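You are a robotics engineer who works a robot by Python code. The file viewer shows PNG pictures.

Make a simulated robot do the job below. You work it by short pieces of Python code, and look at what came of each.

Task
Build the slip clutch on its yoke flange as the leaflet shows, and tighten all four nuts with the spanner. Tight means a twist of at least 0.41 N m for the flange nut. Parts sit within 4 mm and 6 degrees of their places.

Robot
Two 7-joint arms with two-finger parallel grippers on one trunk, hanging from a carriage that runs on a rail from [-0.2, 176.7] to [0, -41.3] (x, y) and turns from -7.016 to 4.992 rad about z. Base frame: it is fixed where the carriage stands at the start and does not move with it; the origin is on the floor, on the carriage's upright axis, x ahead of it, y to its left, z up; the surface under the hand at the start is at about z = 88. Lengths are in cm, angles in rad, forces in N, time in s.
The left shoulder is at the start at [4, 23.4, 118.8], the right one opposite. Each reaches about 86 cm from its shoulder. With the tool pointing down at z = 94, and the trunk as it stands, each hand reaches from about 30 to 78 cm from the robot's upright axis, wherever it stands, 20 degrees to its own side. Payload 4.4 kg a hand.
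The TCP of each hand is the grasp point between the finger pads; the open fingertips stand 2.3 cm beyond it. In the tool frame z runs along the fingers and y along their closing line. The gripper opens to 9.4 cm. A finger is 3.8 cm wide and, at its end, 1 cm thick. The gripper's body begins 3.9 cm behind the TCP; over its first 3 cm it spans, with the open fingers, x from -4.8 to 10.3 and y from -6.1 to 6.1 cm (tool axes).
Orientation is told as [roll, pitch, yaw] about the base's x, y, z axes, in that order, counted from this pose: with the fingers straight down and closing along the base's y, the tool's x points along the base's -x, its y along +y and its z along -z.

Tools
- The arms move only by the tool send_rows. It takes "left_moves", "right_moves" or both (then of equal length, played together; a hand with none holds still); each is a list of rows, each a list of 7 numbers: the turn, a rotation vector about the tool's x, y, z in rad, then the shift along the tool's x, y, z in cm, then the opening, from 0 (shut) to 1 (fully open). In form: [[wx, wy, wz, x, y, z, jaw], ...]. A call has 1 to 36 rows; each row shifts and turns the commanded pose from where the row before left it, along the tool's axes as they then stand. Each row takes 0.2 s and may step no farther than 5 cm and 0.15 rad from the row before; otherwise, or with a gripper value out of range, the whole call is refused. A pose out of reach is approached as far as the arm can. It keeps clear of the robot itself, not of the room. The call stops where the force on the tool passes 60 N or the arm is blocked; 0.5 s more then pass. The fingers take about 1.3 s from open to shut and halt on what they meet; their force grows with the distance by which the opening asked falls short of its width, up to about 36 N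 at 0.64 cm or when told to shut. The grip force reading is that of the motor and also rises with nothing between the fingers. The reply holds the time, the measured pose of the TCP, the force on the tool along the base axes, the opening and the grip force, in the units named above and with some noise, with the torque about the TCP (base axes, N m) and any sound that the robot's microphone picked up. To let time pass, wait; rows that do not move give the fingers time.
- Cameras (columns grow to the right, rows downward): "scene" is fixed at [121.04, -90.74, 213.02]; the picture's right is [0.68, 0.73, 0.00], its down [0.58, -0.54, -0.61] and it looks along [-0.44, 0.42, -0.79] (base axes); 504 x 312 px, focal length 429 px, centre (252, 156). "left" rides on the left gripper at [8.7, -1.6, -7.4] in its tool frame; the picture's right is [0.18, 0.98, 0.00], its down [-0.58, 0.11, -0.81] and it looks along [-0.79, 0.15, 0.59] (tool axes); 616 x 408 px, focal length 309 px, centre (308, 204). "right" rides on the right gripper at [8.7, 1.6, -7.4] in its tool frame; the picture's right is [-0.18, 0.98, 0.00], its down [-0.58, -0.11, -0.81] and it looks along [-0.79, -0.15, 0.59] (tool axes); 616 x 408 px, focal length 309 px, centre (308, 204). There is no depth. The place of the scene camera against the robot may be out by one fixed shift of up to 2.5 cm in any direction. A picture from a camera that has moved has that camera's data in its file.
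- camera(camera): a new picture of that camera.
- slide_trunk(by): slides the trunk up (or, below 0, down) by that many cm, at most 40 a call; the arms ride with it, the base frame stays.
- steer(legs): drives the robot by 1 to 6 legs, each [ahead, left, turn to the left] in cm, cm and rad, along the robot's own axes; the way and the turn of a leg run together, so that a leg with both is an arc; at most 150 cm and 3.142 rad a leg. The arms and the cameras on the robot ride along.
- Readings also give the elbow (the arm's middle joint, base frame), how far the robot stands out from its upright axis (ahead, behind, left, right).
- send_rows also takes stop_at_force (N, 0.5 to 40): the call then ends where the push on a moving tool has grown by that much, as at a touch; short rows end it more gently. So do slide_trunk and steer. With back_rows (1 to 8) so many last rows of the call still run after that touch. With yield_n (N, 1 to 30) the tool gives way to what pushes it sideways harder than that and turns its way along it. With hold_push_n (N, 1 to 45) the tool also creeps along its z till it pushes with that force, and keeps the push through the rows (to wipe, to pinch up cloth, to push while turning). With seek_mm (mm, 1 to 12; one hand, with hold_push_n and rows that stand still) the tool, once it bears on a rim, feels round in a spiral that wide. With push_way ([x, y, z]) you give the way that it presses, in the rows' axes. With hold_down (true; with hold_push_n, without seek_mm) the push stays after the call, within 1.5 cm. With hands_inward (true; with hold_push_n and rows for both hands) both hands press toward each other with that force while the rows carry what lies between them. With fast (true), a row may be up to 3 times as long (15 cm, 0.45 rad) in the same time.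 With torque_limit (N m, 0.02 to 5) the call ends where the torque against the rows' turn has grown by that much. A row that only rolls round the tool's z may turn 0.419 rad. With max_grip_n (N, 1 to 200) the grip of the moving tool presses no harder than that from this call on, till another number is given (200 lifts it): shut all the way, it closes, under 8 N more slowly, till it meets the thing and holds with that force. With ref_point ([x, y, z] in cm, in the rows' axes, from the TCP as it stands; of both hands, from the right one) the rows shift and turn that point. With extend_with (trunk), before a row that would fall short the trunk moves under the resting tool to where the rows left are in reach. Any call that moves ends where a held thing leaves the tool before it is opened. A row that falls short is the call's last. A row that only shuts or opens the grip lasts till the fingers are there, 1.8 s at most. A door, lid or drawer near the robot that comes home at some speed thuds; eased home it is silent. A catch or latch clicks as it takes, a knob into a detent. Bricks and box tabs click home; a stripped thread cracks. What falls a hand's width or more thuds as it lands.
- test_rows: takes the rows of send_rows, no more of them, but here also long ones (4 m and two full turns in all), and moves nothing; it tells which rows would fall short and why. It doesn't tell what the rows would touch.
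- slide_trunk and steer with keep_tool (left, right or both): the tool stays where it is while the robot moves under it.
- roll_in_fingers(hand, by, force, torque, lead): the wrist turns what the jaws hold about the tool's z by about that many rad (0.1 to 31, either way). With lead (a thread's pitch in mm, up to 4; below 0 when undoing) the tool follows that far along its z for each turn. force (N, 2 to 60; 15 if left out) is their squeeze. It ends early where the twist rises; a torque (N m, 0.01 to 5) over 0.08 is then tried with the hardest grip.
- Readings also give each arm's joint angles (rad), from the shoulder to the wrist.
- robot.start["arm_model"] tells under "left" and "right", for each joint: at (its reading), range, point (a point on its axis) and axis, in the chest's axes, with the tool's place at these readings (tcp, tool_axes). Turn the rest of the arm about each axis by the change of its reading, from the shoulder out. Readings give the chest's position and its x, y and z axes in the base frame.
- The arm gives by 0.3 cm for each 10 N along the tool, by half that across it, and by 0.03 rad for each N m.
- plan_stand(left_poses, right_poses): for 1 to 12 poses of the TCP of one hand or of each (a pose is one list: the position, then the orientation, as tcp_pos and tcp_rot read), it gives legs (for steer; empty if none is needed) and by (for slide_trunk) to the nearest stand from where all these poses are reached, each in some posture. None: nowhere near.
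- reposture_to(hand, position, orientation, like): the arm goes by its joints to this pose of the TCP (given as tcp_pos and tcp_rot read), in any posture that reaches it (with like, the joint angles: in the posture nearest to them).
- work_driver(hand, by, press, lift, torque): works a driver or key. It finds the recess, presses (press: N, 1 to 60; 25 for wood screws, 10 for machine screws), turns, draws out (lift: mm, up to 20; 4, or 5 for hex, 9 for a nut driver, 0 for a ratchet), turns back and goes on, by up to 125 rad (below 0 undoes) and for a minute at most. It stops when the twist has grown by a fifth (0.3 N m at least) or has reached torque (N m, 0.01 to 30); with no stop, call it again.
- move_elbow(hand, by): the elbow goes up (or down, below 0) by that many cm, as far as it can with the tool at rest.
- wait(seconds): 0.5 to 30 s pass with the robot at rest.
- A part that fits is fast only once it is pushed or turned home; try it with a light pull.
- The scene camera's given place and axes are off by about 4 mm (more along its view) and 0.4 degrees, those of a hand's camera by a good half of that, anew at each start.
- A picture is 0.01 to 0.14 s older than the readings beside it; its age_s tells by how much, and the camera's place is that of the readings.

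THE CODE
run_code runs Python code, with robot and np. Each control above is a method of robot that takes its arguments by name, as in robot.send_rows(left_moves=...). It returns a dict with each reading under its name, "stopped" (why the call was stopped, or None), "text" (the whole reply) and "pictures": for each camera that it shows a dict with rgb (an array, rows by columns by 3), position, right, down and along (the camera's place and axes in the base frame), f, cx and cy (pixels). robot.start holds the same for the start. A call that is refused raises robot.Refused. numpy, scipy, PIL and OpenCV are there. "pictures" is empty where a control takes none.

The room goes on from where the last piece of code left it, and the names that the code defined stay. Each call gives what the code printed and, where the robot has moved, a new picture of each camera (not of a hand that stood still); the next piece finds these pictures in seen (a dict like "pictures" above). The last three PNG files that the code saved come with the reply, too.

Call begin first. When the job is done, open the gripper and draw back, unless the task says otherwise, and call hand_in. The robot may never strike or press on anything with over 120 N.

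Request:
begin()

```text
The code runs in /workdir/runs/start0.
time_s: 0.0
left_tcp_pos: [44.75, 3.24, 122.59]
left_tcp_rot: [0.001, -0.001, 0.001]
left_wrist_force: [-0.4, -0.5, 0.7]
left_torque: [0.01, -0.01, 0.0]
left_width: 9.4
left_gripper_force: 0.0
left_joint angles: [1.688, 0.312, -1.133, 1.756, 1.785, -2.011, 1.517]
left_elbow: [40.16, 32.07, 124.41]
right_tcp_pos: [37.27, -35.97, 122.7]
right_tcp_rot: [0.003, 0.001, 0.0]
right_wrist_force: [-1.0, -0.6, -0.4]
right_torque: [0.02, -0.01, 0.01]
right_width: 9.4
right_gripper_force: 0.1
right_joint angles: [1.869, 1.239, -1.278, 2.086, -1.173, 2.011, -2.19]
right_elbow: [17.93, -57.77, 123.97]
trunk travel left (down, up): [-32.5, 44.5]
robot x, y, heading: [-0.1, -0.13, 0.002]
stands out: [49.8, 9.4, 39.4, 65.3]
chest position: [-0.01, 0.07, 118.81]
chest axes: [[1.0, 0.0, 0.0], [0.0, 1.0, 0.0], [0.0, 0.0, 1.0]]
at 0 s; pictures: scene, right, left
```

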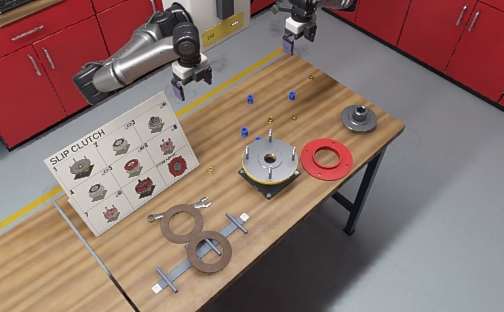

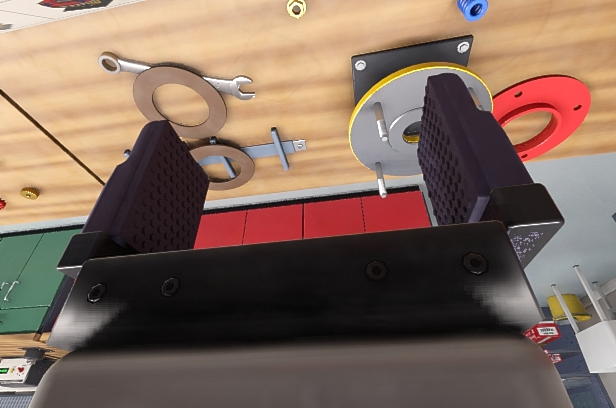

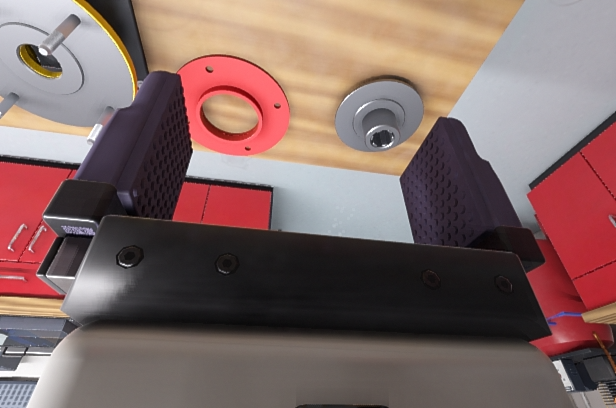

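```python
from PIL import Image
import cv2, json
print(robot.start.keys())
for k,v in robot.start.items():
    if k not in('pictures','text'): print(k, v)
P=robot.start['pictures']
for k,p in P.items():
    print(k,{a:b for a,b in p.items() if a!='rgb'},p['rgb'].shape)
im=Image.fromarray(P['scene']['rgb'])
im.crop((40,80,210,245)).resize((1190,1155),Image.LANCZOS).save('a.png')
im.crop((130,50,420,310)).resize((1450,1300),Image.LANCZOS).save('b.png')
```

```text
dict_keys(['stopped', 'text', 'time_s', 'left_tcp_pos', 'left_tcp_rot', 'left_wrist_force', 'left_torque', 'left_width', 'left_gripper_force', 'left_joint angles', 'left_elbow', 'right_tcp_pos', 'right_tcp_rot', 'right_wrist_force', 'right_torque', 'right_width', 'right_gripper_force', 'right_joint angles', 'right_elbow', 'trunk travel left (down, up)', 'robot x, y, heading', 'stands out', 'chest position', 'chest axes', 'pictures', 'arm_model'])
stopped None
time_s 0.0
left_tcp_pos [44.75, 3.24, 122.59]
left_tcp_rot [0.001, -0.001, 0.001]
left_wrist_force [-0.4, -0.5, 0.7]
left_torque [0.01, -0.01, 0.0]
left_width 9.4
left_gripper_force 0.0
left_joint angles [1.688, 0.312, -1.133, 1.756, 1.785, -2.011, 1.517]
left_elbow [40.16, 32.07, 124.41]
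right_tcp_pos [37.27, -35.97, 122.7]
right_tcp_rot [0.003, 0.001, 0.0]
right_wrist_force [-1.0, -0.6, -0.4]
right_torque [0.02, -0.01, 0.01]
right_width 9.4
right_gripper_force 0.1
right_joint angles [1.869, 1.239, -1.278, 2.086, -1.173, 2.011, -2.19]
right_elbow [17.93, -57.77, 123.97]
trunk travel left (down, up) [-32.5, 44.5]
robot x, y, heading [-0.1, -0.13, 0.002]
stands out [49.8, 9.4, 39.4, 65.3]
chest position [-0.01, 0.07, 118.81]
chest axes [[1.0, 0.0, 0.0], [0.0, 1.0, 0.0], [0.0, 0.0, 1.0]]
arm_model {'left': {'at': [1.68773, 0.31241, -1.13359, 1.7565, 1.78512, -2.0101, 1.51652], 'range': [[-1.15192, 2.96706], [-0.40143, 2.56563], [-2.56563, 2.56563], [0.03491, 2.51327], [-2.86234, 2.86234], [-2.00713, 2.00713], [-3.00197, 3.00197]], 'point': [[4.0, 16.14, 0.0], [4.0, 23.44, 0.0], [14.62, 26.89, 1.25], [40.11, 32.25, 5.57], [43.65, 23.28, 10.6], [44.73, 3.27, 20.0], [44.73, 3.27, 14.5]], 'axis': [[0.0, -1.0, 0.0], [-0.1166, 0.0, 0.9932], [-0.9451, -0.3073, -0.111], [0.2349, -0.4029, -0.8846], [-0.0487, 0.904, -0.4247], [-0.9985, -0.0539, -0.0002], [-0.0001, -0.0006, 1.0]], 'slides': [False, False, False, False, False, False, False], 'tcp': [44.73, 3.28, 3.8], 'tool_axes': [[-1.0, 0.0004, -0.0001], [0.0004, 1.0, 0.0006], [0.0001, 0.0006, -1.0]]}, 'right': {'at': [1.8689, 1.23849, -1.27688, 2.08619, -1.17304, 2.00992, -2.18969], 'range': [[-1.15192, 2.96706], [-0.40143, 2.56563], [-2.56563, 2.56563], [0.03491, 2.51327], [-2.86234, 2.86234], [-2.00713, 2.00713], [-3.00197, 3.00197]], 'point': [[4.0, -16.14, 0.0], [4.0, -23.43, 0.0], [7.5, -34.06, 1.08], [18.12, -57.86, 5.29], [25.63, -52.27, 10.81], [37.25, -35.94, 20.22], [37.25, -35.94, 14.72]], 'axis': [[0.0, -1.0, 0.0], [0.2937, 0.0, -0.9559], [0.3119, -0.9453, 0.0958], [-0.5429, -0.0945, 0.8345], [0.5247, 0.7377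, 0.4249], [-0.8148, 0.5797, -0.0003], [0.0001, -0.0004, -1.0]], 'slides': [False, False, False, False, False, False, False], 'tcp': [37.25, -35.94, 4.02], 'tool_axes': [[-1.0, -0.0005, -0.0001], [-0.0005, 1.0, -0.0004], [0.0001, -0.0004, -1.0]]}}
scene {'position': array([121.04, -90.74, 213.02]), 'right': array([0.6844, 0.7291, 0.    ]), 'down': array([ 0.5795, -0.5439, -0.6069]), 'along': array([-0.4425,  0.4154, -0.7948]), 'f': 428.6, 'cx': 252.0, 'cy': 156.0, 'age_s': 0.096} (312, 504, 3)
right {'position': array([ 28.4 , -34.51, 130.19]), 'right': array([ 0.1835,  0.983 , -0.0021]), 'down': array([ 0.5824, -0.107 ,  0.8059]), 'along': array([ 0.7919, -0.149 , -0.5921]), 'f': 308.7, 'cx': 308.0, 'cy': 204.0, 'age_s': 0.104} (408, 616, 3)
left {'position': array([ 35.99,   1.69, 129.93]), 'right': array([-1.827e-01,  9.832e-01, -4.000e-04]), 'down': array([0.5819, 0.1085, 0.806 ]), 'along': array([ 0.7925,  0.1469, -0.5919]), 'f': 308.7, 'cx': 308.0, 'cy': 204.0, 'age_s': 0.098} (408, 616, 3)
at 0 s; pictures: a.png, b.png
```

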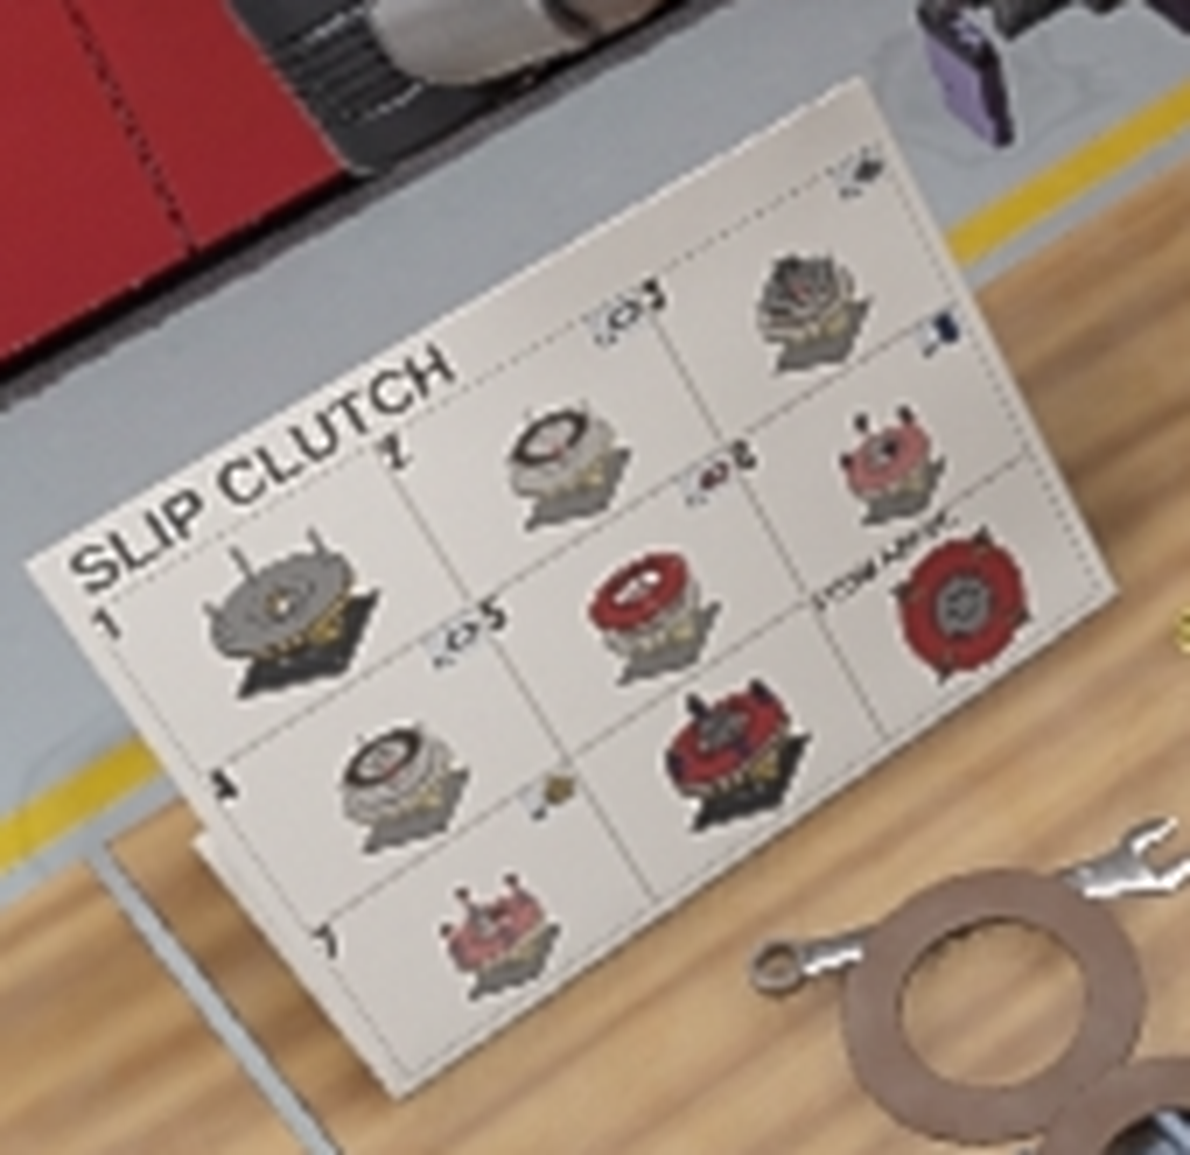

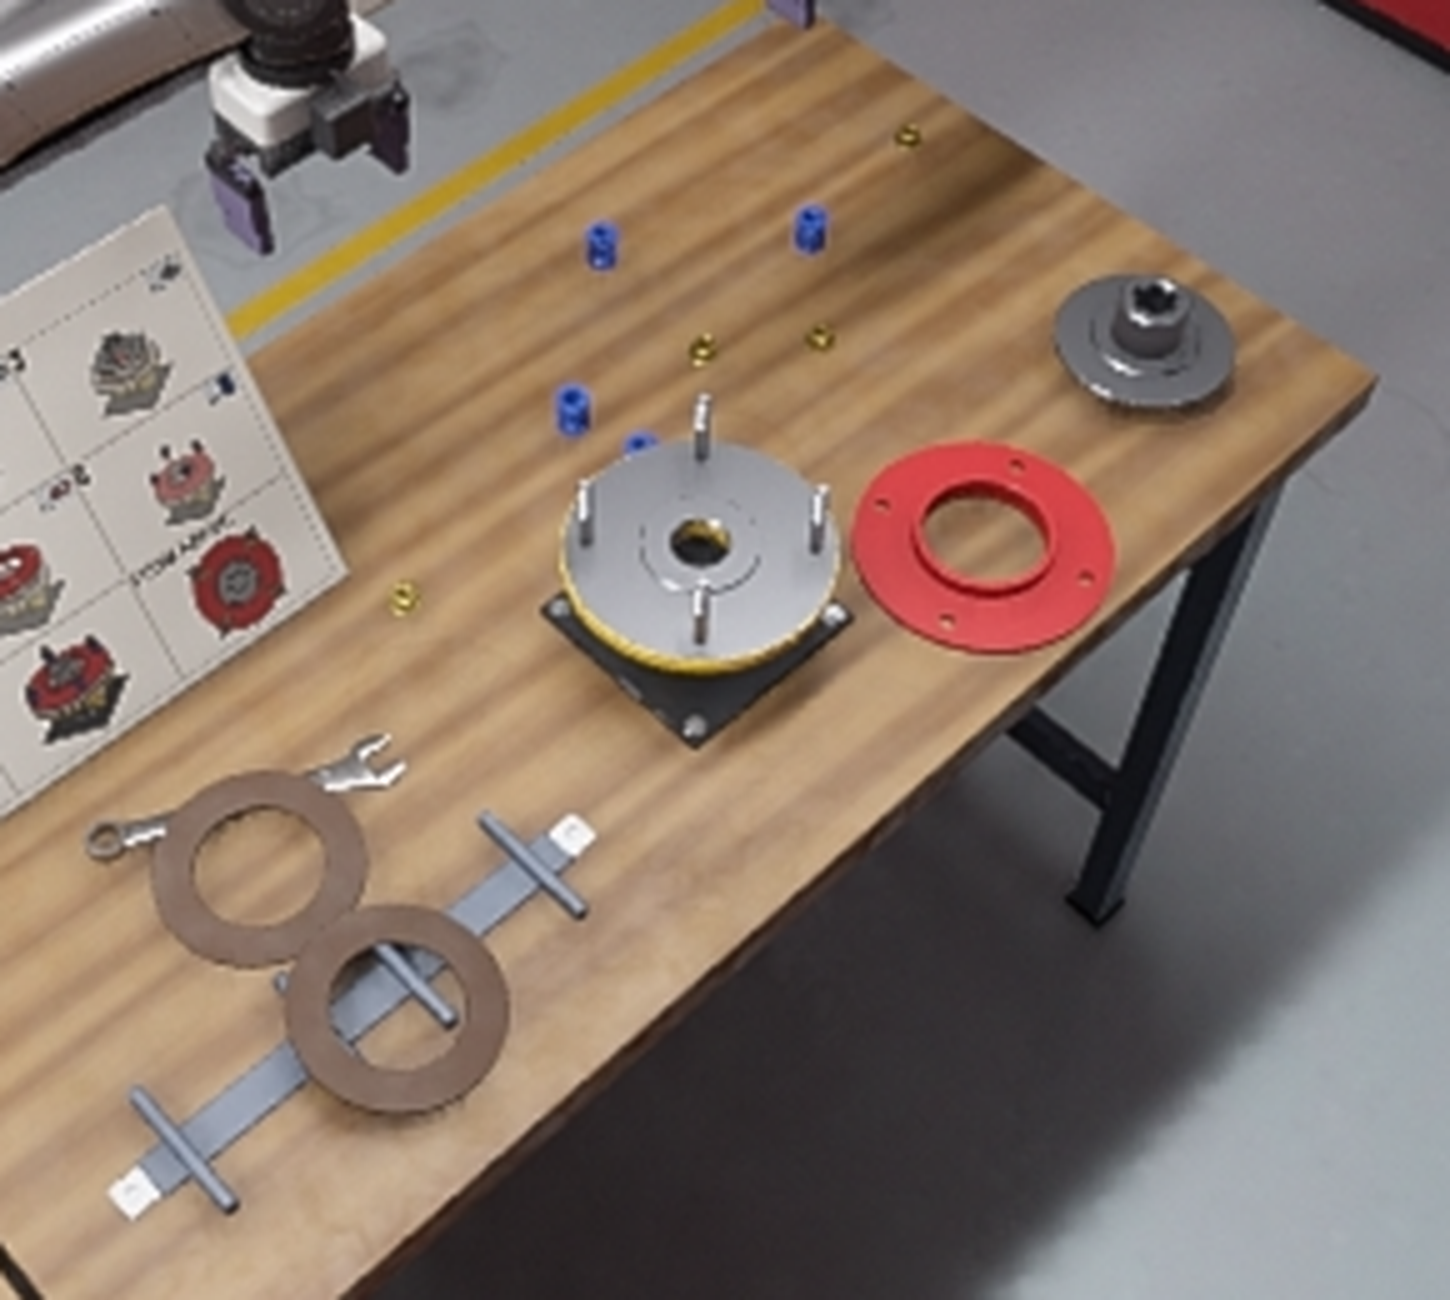

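```python
from scipy.spatial.transform import Rotation as Rot
np.set_printoptions(precision=3,suppress=True,linewidth=160)
R0=np.diag([-1.,1,-1])
def RPY(r,p,y): return Rot.from_euler('xyz',[r,p,y]).as_matrix()@R0
def toRPY(R): return Rot.from_matrix(R@R0).as_euler('xyz')
def ray(p,u,v):
    d=np.array(p['along'])+np.array(p['right'])*(u-p['cx'])/p['f']+np.array(p['down'])*(v-p['cy'])/p['f']
    return np.array(p['position'],float),d/np.linalg.norm(d)
def bp(p,u,v,z):
    o,d=ray(p,u,v); return o+d*(z-o[2])/d[2]
def proj(p,X):
    X=np.atleast_2d(X)-np.array(p['position'])
    w=X@p['along']
    return np.stack([p['cx']+p['f']*(X@p['right'])/w,p['cy']+p['f']*(X@p['down'])/w],-1).squeeze()
def tri(obs):
    A=np.zeros((3,3));b=np.zeros(3)
    for p,u,v in obs:
        o,d=ray(p,u,v);M=np.eye(3)-np.outer(d,d);A+=M;b+=M@o
    X=np.linalg.solve(A,b)
    return X,[proj(p,X)-np.array([u,v]) for p,u,v in obs]
S=P['scene']
def sb(x,y): return (130+x/5-.5,50+y/5-.5)
for n,(x,y) in dict(nut1=(403,598),nut2=(703,350),nut3=(820,338),nut4=(907,137),sp1=(573,415),sp2=(601,250),sp3=(811,232),sp4=(640,455),red=(983,547),hub=(1145,342),ring1=(260,868),ring2=(397,1007),spR=(105,840),spO=(385,760),baseA=(696,745),baseB=(541,608),baseC=(856,618),rackA=(572,835),rackB=(133,1193),corner=(1378,380),corner2=(810,15),leafR=(345,575)).items():
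    print(n,bp(S,*sb(x,y),88.5))
print('leaf',bp(S,40+397/7,80+1098/7,88),bp(S,40+1120/7,80+597/7,88))
print(tri([(S,*sb(403,598)),(P['right'],296,7)]))
print(tri([(S,*sb(983,547)),(P['left'],232,108)]))
print(tri([(S,*sb(700,540)),(P['left'],41,60)]))
print(tri([(S,*sb(260,868)),(P['right'],180,101)]))
print(tri([(S,*sb(397,1007)),(P['right'],217,168)]))
Image.fromarray(P['right']['rgb']).crop((0,0,616,210)).resize((1848,630),Image.LANCZOS).save('a.png')
Image.fromarray(P['left']['rgb']).crop((0,0,616,210)).resize((1848,630),Image.LANCZOS).save('b.png')
```

```text
nut1 [ 45.764 -40.601  88.5  ]
nut2 [43.466 -8.213 88.5  ]
nut3 [48.854 -0.62  88.5  ]
nut4 [37.99  21.594 88.5  ]
sp1 [ 41.427 -20.137  88.5  ]
sp2 [30.007 -6.567 88.5  ]
sp3 [40.267  7.375 88.5  ]
sp4 [ 47.784 -19.135  88.5  ]
red [71.124 -6.921 88.5  ]
hub [66.591 17.656 88.5  ]
ring1 [ 56.059 -61.308  88.5  ]
ring2 [ 69.712 -61.036  88.5  ]
spR [ 47.416 -67.486  88.5  ]
spO [ 55.299 -50.125  88.5  ]
baseA [ 68.847 -33.958  88.5  ]
baseB [ 53.161 -34.     88.5  ]
baseC [ 69.102 -18.288  88.5  ]
rackA [ 68.199 -44.799  88.5  ]
rackB [ 68.152 -80.008  88.5  ]
corner [81.401 27.639 88.5  ]
corner2 [21.276 27.19  88.5  ]
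leafR [ 41.338 -42.341  88.5  ]
leaf [ 41.138 -84.054  88.   ] [ 41.663 -41.973  88.   ]
(array([ 44.61 , -39.479,  86.388]), [array([ 0.806, -0.219]), array([-2.203, -0.877])])
(array([70.158, -5.115, 85.976]), [array([ 0.287, -0.082]), array([-0.533, -0.488])])
(array([ 60.191, -25.272,  95.388]), [array([0.177, 0.012]), array([-0.606, -0.408])])
(array([ 54.947, -60.901,  86.483]), [array([-0.258,  0.001]), array([0.601, 0.133])])
(array([ 69.567, -60.831,  88.011]), [array([ 0.348, -0.071]), array([-0.517, -0.143])])
at 0 s; pictures: a.png, b.png
```

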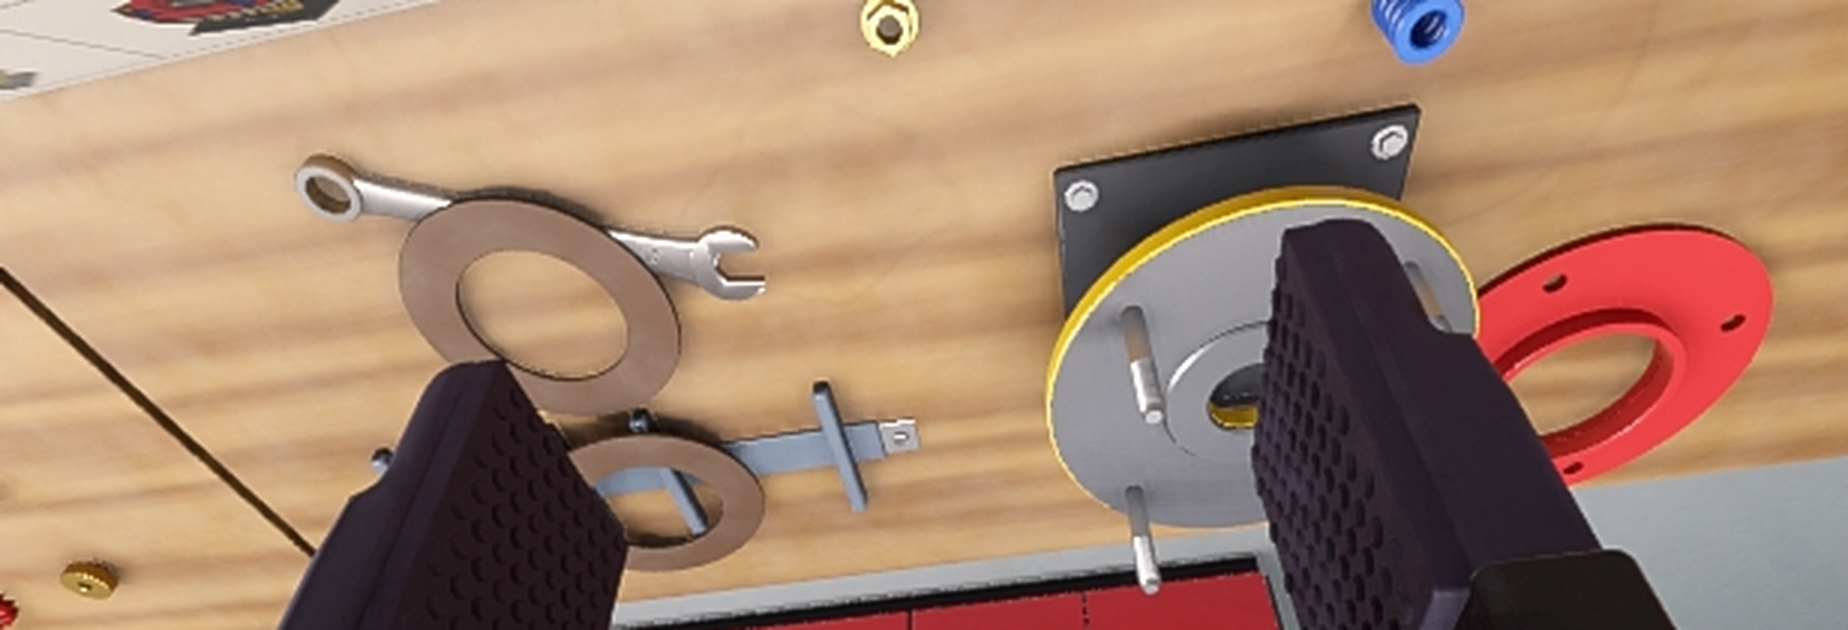

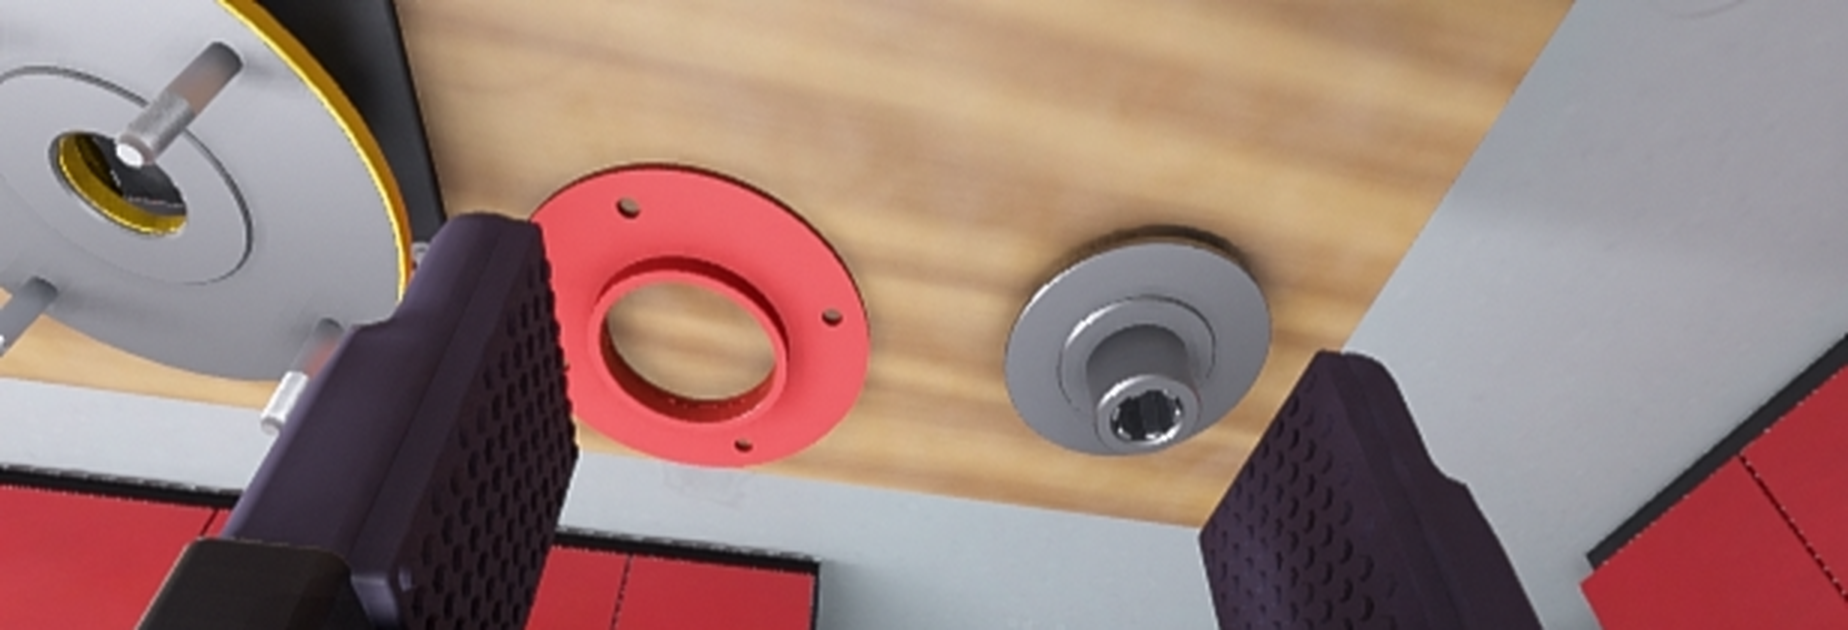

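```python
def bpy(p,u,v,y):
    o,d=ray(p,u,v); return o+d*(y-o[1])/d[1]
print(bpy(S,40+27/7,80+563/7,-84.05), bpy(S,40+862/7,80+78/7,-41.97), bpy(S,40+192/7,80+845/7,-84.05))
ST={k:v for k,v in robot.start.items()}
def upd(r):
    for k,v in r.items():
        if k not in('pictures',): ST[k]=v
    return r
def pose(h): return np.array(ST[h+'_tcp_pos'],float),RPY(*ST[h+'_tcp_rot'])
JAW={'left':1.0,'right':1.0}
def mkrows(p0,Ra,p1,Rb,jaw,step=4.0,astep=0.13,n=None):
    rv=Rot.from_matrix(Ra.T@Rb).as_rotvec()
    d=np.array(p1,float)-p0
    if n is None: n=max(1,int(np.ceil(np.linalg.norm(d)/step)),int(np.ceil(np.linalg.norm(rv)/astep)))
    rows=[];R=Ra.copy();dR=Rot.from_rotvec(rv/n).as_matrix()
    for i in range(n):
        rows.append([*map(float,rv/n),*map(float,R.T@d/n),float(jaw)]);R=R@dR
    return rows
def brief(r,h):
    print(h,'t',r.get('time_s'),'pos',r.get(h+'_tcp_pos'),'rot',r.get(h+'_tcp_rot'),'F',r.get(h+'_wrist_force'),'T',r.get(h+'_torque'),'w',r.get(h+'_width'),'g',r.get(h+'_gripper_force'),'STOP:' ,r.get('stopped'))
def test(h,p1,Rb):
    p0,Ra=pose(h); r=robot.test_rows(**{h+'_moves':mkrows(p0,Ra,p1,Rb,JAW[h])}); print(r['text']); return r
r=test('right',[45,-62,122],RPY(0,0,0))
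r=test('right',[40,-62,122],RPY(0,0.8,0))
r=test('right',[45,-62,122],RPY(0,0,3.0))
r=test('right',[45,-62,122],RPY(0,0,-3.0))
print(robot.plan_stand(right_poses=[[45,-62,122,0,0,3.14]])['text'])
```

```text
[ 28.698 -84.05  116.812] [ 26.457 -41.97  114.092] [ 19.703 -84.05   84.53 ]
right hand would fall short: row 7 (row 7: joint 6, 7 at its end (1 is at the shoulder); short by 3.6 cm and 0.0 rad; another posture of the arm reaches the last pose; with extend_with the robot looks for a place from which the rows are in reach)
right hand would fall short: row 4, 5, 6, 7 (row 4: joint 3, 6 at its end (1 is at the shoulder); short by 2.3 cm and 0.07 rad; another posture of the arm reaches the last pose; with extend_with the robot looks for a place from which the rows are in reach)
right hand would fall short: row 6, 7, 8, 9, 10, 11, 12, 13, 14, 15, 16, 17, 18, 19, 20, 21, 22, 23, 24 (row 6: joint 6, 7 at its end (1 is at the shoulder); short by 1.3 cm and 0.122 rad; another posture of the arm reaches the last pose; with extend_with the robot looks for a place from which the rows are in reach)
every row is in reach
legs: [[0.01, -7.4, 0.0]]
by: 0.0
at 0 s; pictures: scene
```

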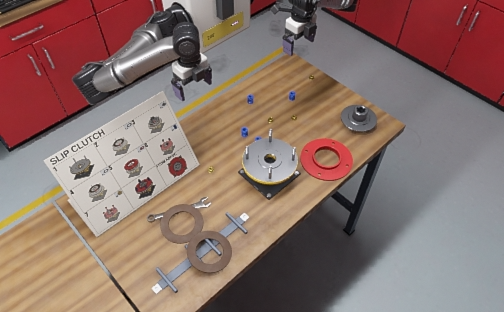

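```python
def send(h,rows,quiet=False,**kw):
    r=None
    for i in range(0,len(rows),36):
        r=upd(robot.send_rows(**{h+'_moves':rows[i:i+36]},**kw))
        JAW[h]=rows[min(i+35,len(rows)-1)][6]
        if r['stopped']: break
    if not quiet or r['stopped']: brief(r,h)
    return r
def go(h,p1,Rb=None,jaw=None,step=4.0,astep=0.13,quiet=False,**kw):
    p0,Ra=pose(h)
    if Rb is None: Rb=Ra
    if jaw is None: jaw=JAW[h]
    return send(h,mkrows(p0,Ra,p1,Rb,jaw,step,astep),quiet=quiet,**kw)
PICS={}
def snap(cam,name=None):
    r=robot.camera(camera=cam); p=r['pictures'][cam]
    if name: PICS[name]=p
    return p
def show(p,box=None,s=3,fn='a.png',pts=None,grid=None):
    im=Image.fromarray(p['rgb'] if isinstance(p,dict) else p)
    if box is None: box=(0,0,*im.size)
    im=im.crop(box); im=im.resize((int(im.size[0]*s),int(im.size[1]*s)),Image.BICUBIC)
    a=np.array(im)
    if pts is not None:
        for u,v in np.atleast_2d(pts):
            cv2.circle(a,(int(round((u+.5-box[0])*s)),int(round((v+.5-box[1])*s))),1,(0,255,0),-1)
    Image.fromarray(a).save(fn)
r=upd(robot.slide_trunk(by=10)); print(r['text'])
r=test('right',[45,-62,124],RPY(0,0,-3.0))
```

```text
time_s: 1.9
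left_tcp_pos: [44.66, 3.34, 132.5]
left_tcp_rot: [0.001, -0.001, 0.001]
left_wrist_force: [0.7, 0.1, 0.4]
left_torque: [0.05, -0.02, -0.01]
left_width: 9.4
left_gripper_force: 0.0
left_joint angles: [1.682, 0.314, -1.134, 1.759, 1.78, -2.009, 1.517]
left_elbow: [39.95, 32.32, 134.47]
right_tcp_pos: [37.19, -36.02, 132.82]
right_tcp_rot: [0.003, 0.001, 0.0]
right_wrist_force: [-0.3, 0.1, -0.3]
right_torque: [-0.02, 0.01, -0.01]
right_width: 9.4
right_gripper_force: 0.1
right_joint angles: [1.855, 1.241, -1.265, 2.089, -1.176, 2.011, -2.189]
right_elbow: [17.74, -57.96, 133.93]
trunk travel left (down, up): [-42.5, 34.5]
robot x, y, heading: [-0.1, -0.13, 0.002]
stands out: [49.8, 9.4, 39.4, 65.4]
chest position: [-0.02, 0.01, 128.97]
chest axes: [[1.0, 0.0, -0.0002], [0.0, 1.0, 0.0001], [0.0002, -0.0001, 1.0]]
every row is in reach
at 2 s; pictures: scene, right, left
```

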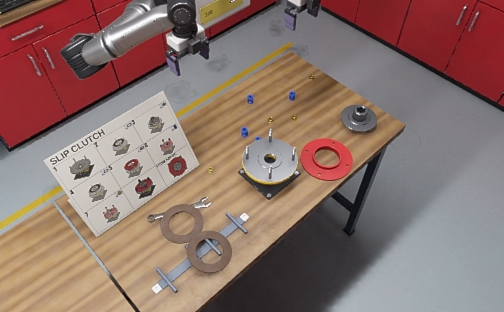

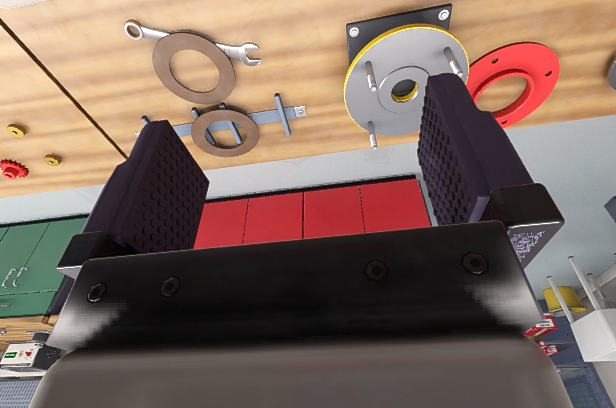

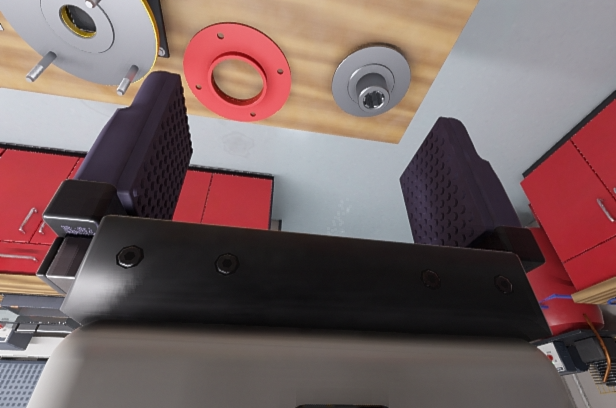

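```python
PICS['r1']=seen['right'];PICS['l1']=seen['left'];PICS['r0']=P['right'];PICS['l0']=P['left']
r=go('right',[47,-62,124],RPY(0,0,-3.0)); print(r['right_joint angles'],r['right_elbow'])
p=snap('right','leaf1'); show(p,(60,0,560,260),3.5)
```

```text
right t 7.2 pos [46.96, -61.93, 124.13] rot [0.004, 0.003, -3.004] F [-0.1, -0.7, 0.2] T [-0.03, 0.04, 0.04] w 9.4 g 0.0 STOP: None
[1.756, 1.332, -1.47, 1.342, -1.593, 1.848, -0.129] [15.65, -58.83, 131.07]
at 7 s; pictures: scene, right, a.png
```

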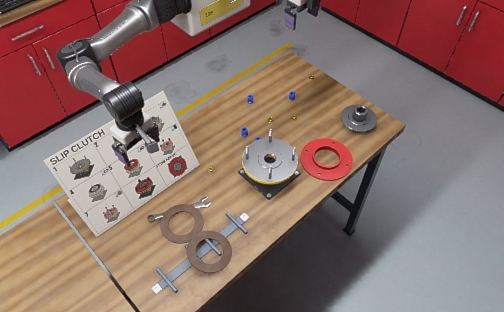

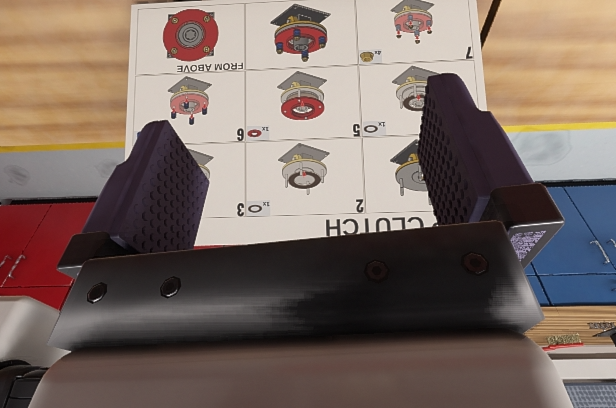

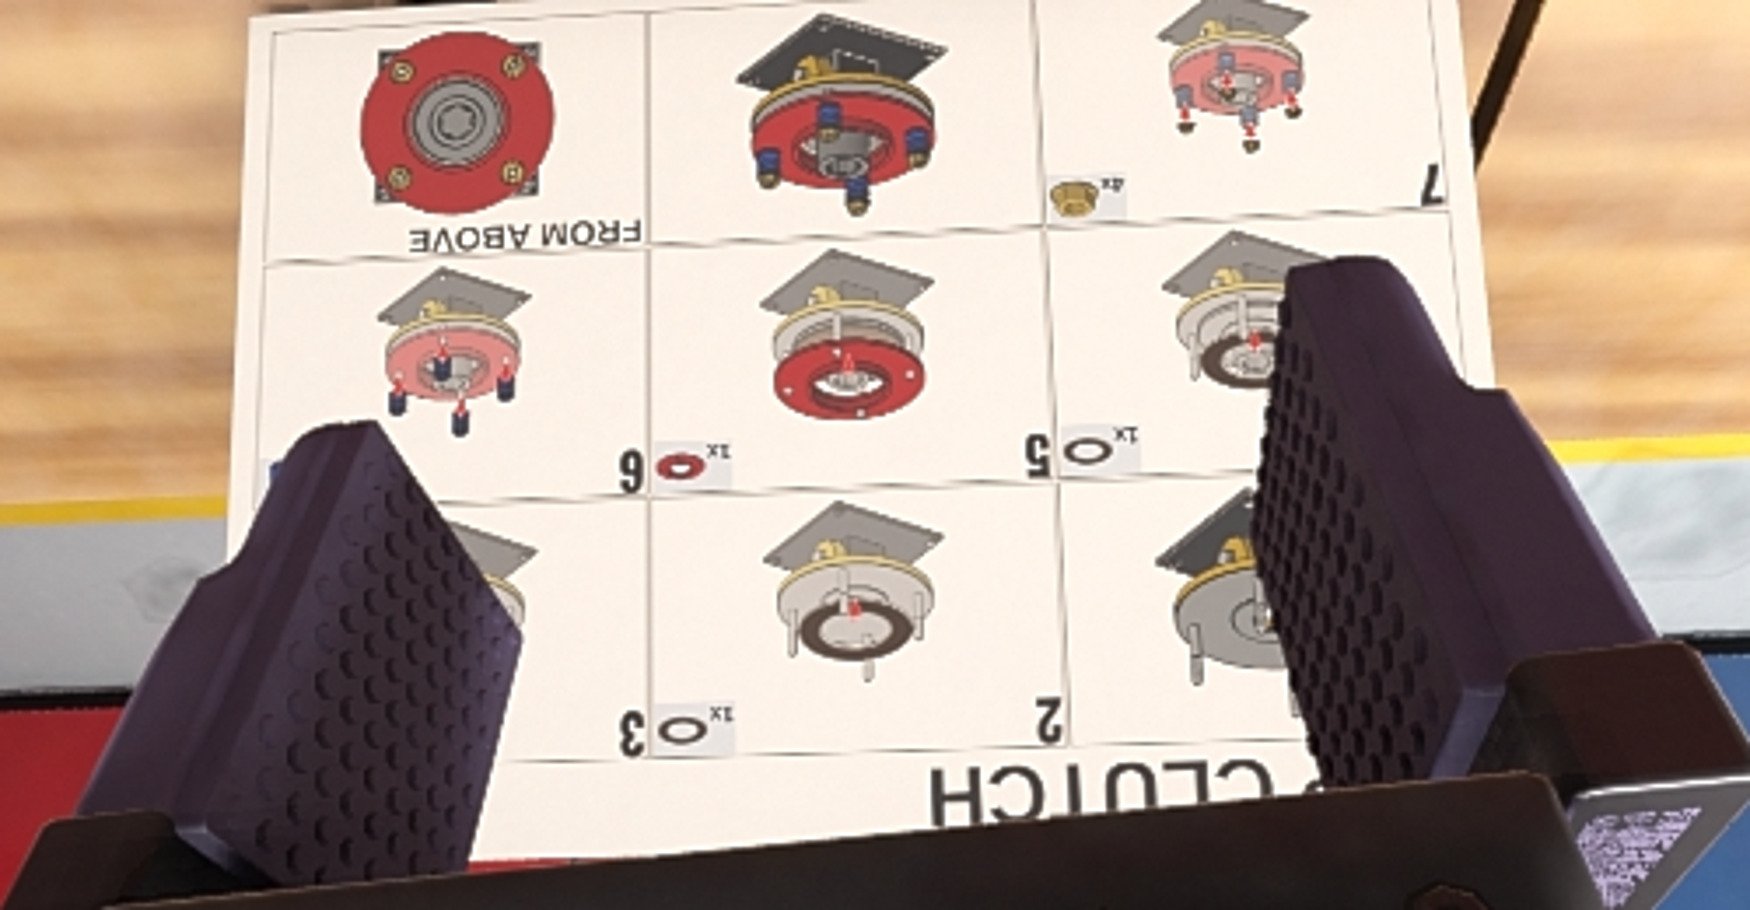

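```python
LA=np.array([41.3,-84.5,88.]);LU=np.array([-0.45,0,0.893]);LV=np.array([0,1.,0])
def rect(p,O,ax,ay,w,h,ppc):
    gx,gy=np.meshgrid(np.arange(int(w*ppc))/ppc,np.arange(int(h*ppc))/ppc)
    X=O+gx[...,None]*ax+gy[...,None]*ay
    uv=proj(p,X.reshape(-1,3)).reshape(*gx.shape,2).astype(np.float32)
    return cv2.remap(p['rgb'],uv[...,0],uv[...,1],cv2.INTER_CUBIC)
outs=[]
for i,(y,z,x) in enumerate([(-50,118,42),(-63,118,42),(-74,118,42)]):
    r=go('right',[x,y,z],RPY(0,0,-3.0)); print(r['right_elbow'])
    p=snap('right','leafc%d'%i)
    im=Image.fromarray(p['rgb']).crop((100,0,520,250)).resize((1260,750),Image.BICUBIC).rotate(180); im.save('abc'[i]+'.png')
```

```text
right t 8.5 pos [41.99, -49.97, 118.0] rot [0.003, -0.005, -2.998] F [0.2, -0.4, -0.1] T [0.03, 0.0, 0.01] w 9.4 g 0.0 STOP: None
[11.22, -60.32, 129.39]
right t 9.7 pos [42.06, -62.91, 117.69] rot [-0.003, -0.005, -2.999] F [0.8, 0.6, -0.1] T [0.0, 0.02, 0.01] w 9.4 g 0.0 STOP: None
[10.19, -60.56, 129.27]
right t 10.7 pos [41.84, -74.05, 118.03] rot [-0.003, 0.005, -2.998] F [-0.4, -0.2, 0.4] T [0.03, 0.0, -0.02] w 9.4 g 0.1 STOP: None
[12.24, -60.14, 129.99]
at 11 s; pictures: scene, right, a.png, b.png, c.png
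```

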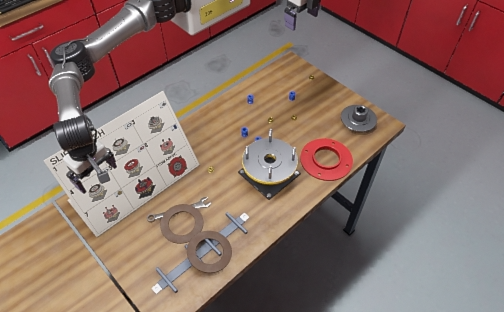

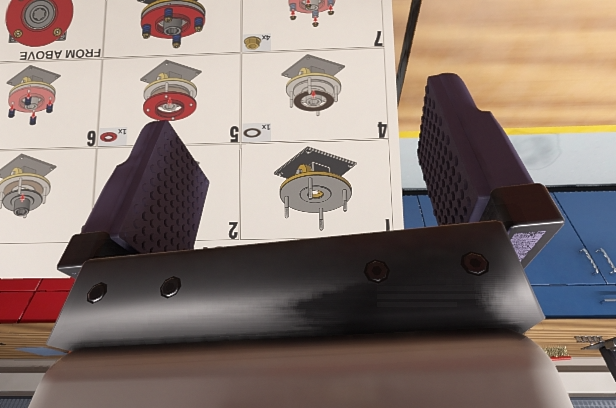

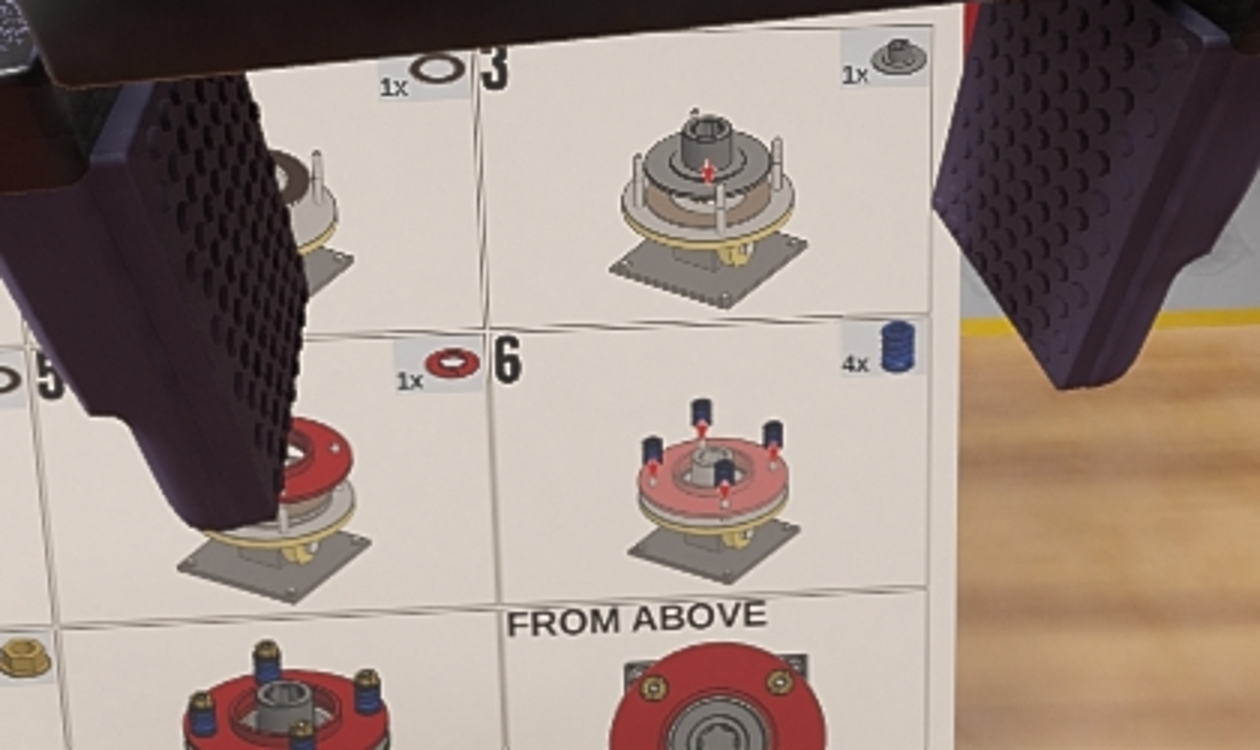

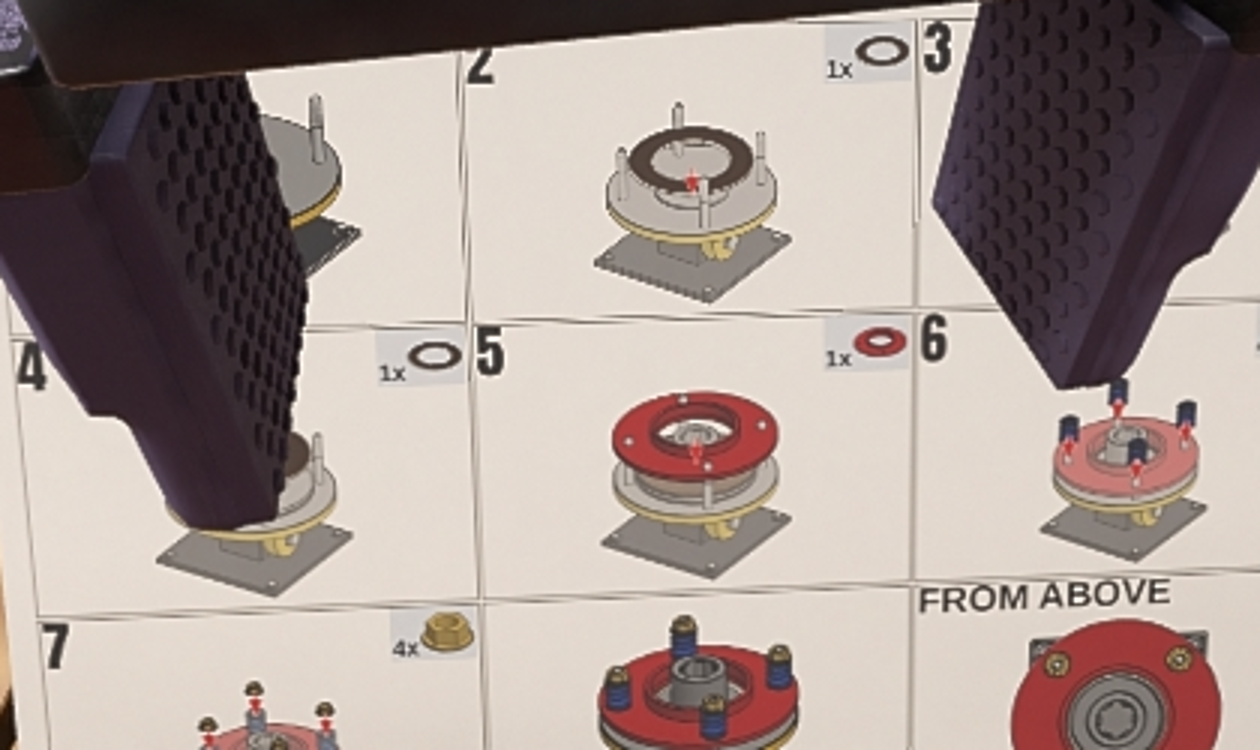

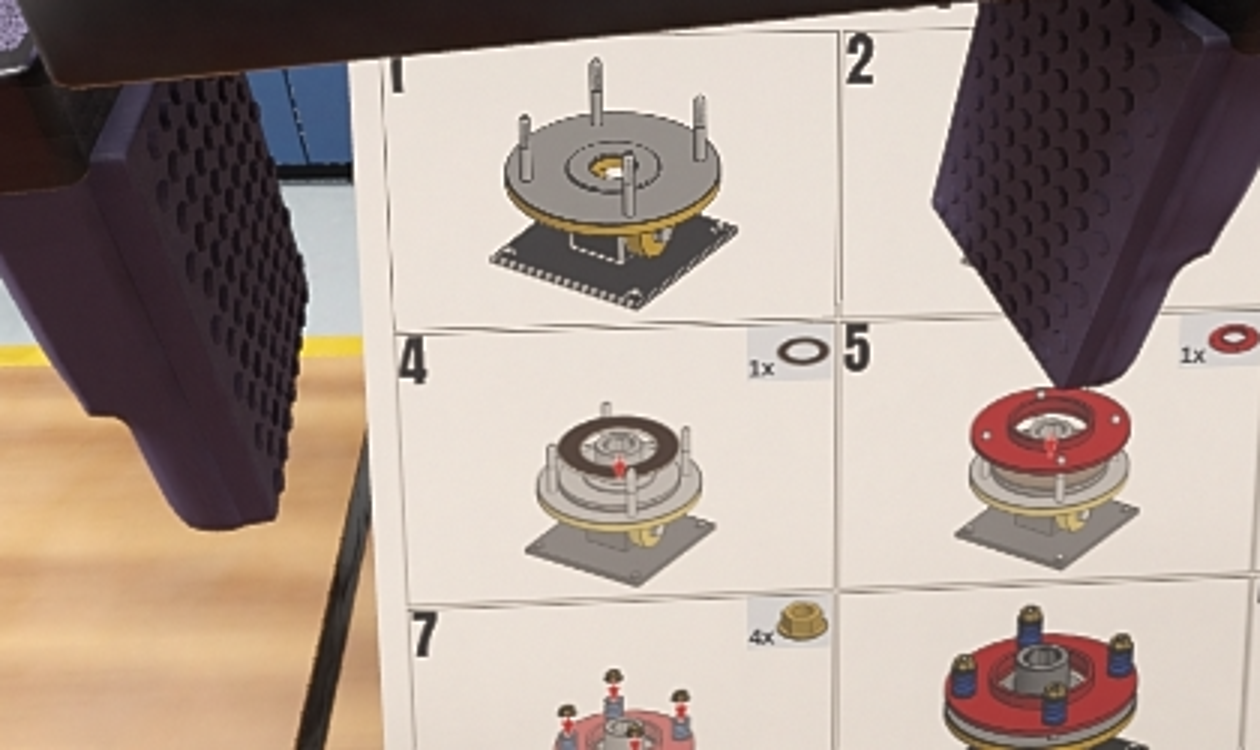

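```python
r=go('right',[48,-55,118],RPY(0,0,-3.0))
r=go('right',[47,-55,112],RPY(0,0,-3.0)); print(r['right_elbow'])
p=snap('right','leafd')
im=Image.fromarray(p['rgb']).crop((170,20,450,190)).resize((1680,1020),Image.BICUBIC).rotate(180); im.save('a.png')
```

```text
right t 12.3 pos [48.31, -55.09, 118.31] rot [0.002, 0.006, -2.999] F [0.2, 0.3, 0.9] T [0.0, -0.03, 0.02] w 9.4 g 0.1 STOP: None
right t 13.1 pos [47.1, -55.17, 111.75] rot [-0.001, -0.01, -2.998] F [-0.2, -0.6, 0.1] T [0.03, 0.01, 0.01] w 9.4 g 0.1 STOP: None
[14.65, -59.47, 128.55]
at 13 s; pictures: scene, right, a.png
```

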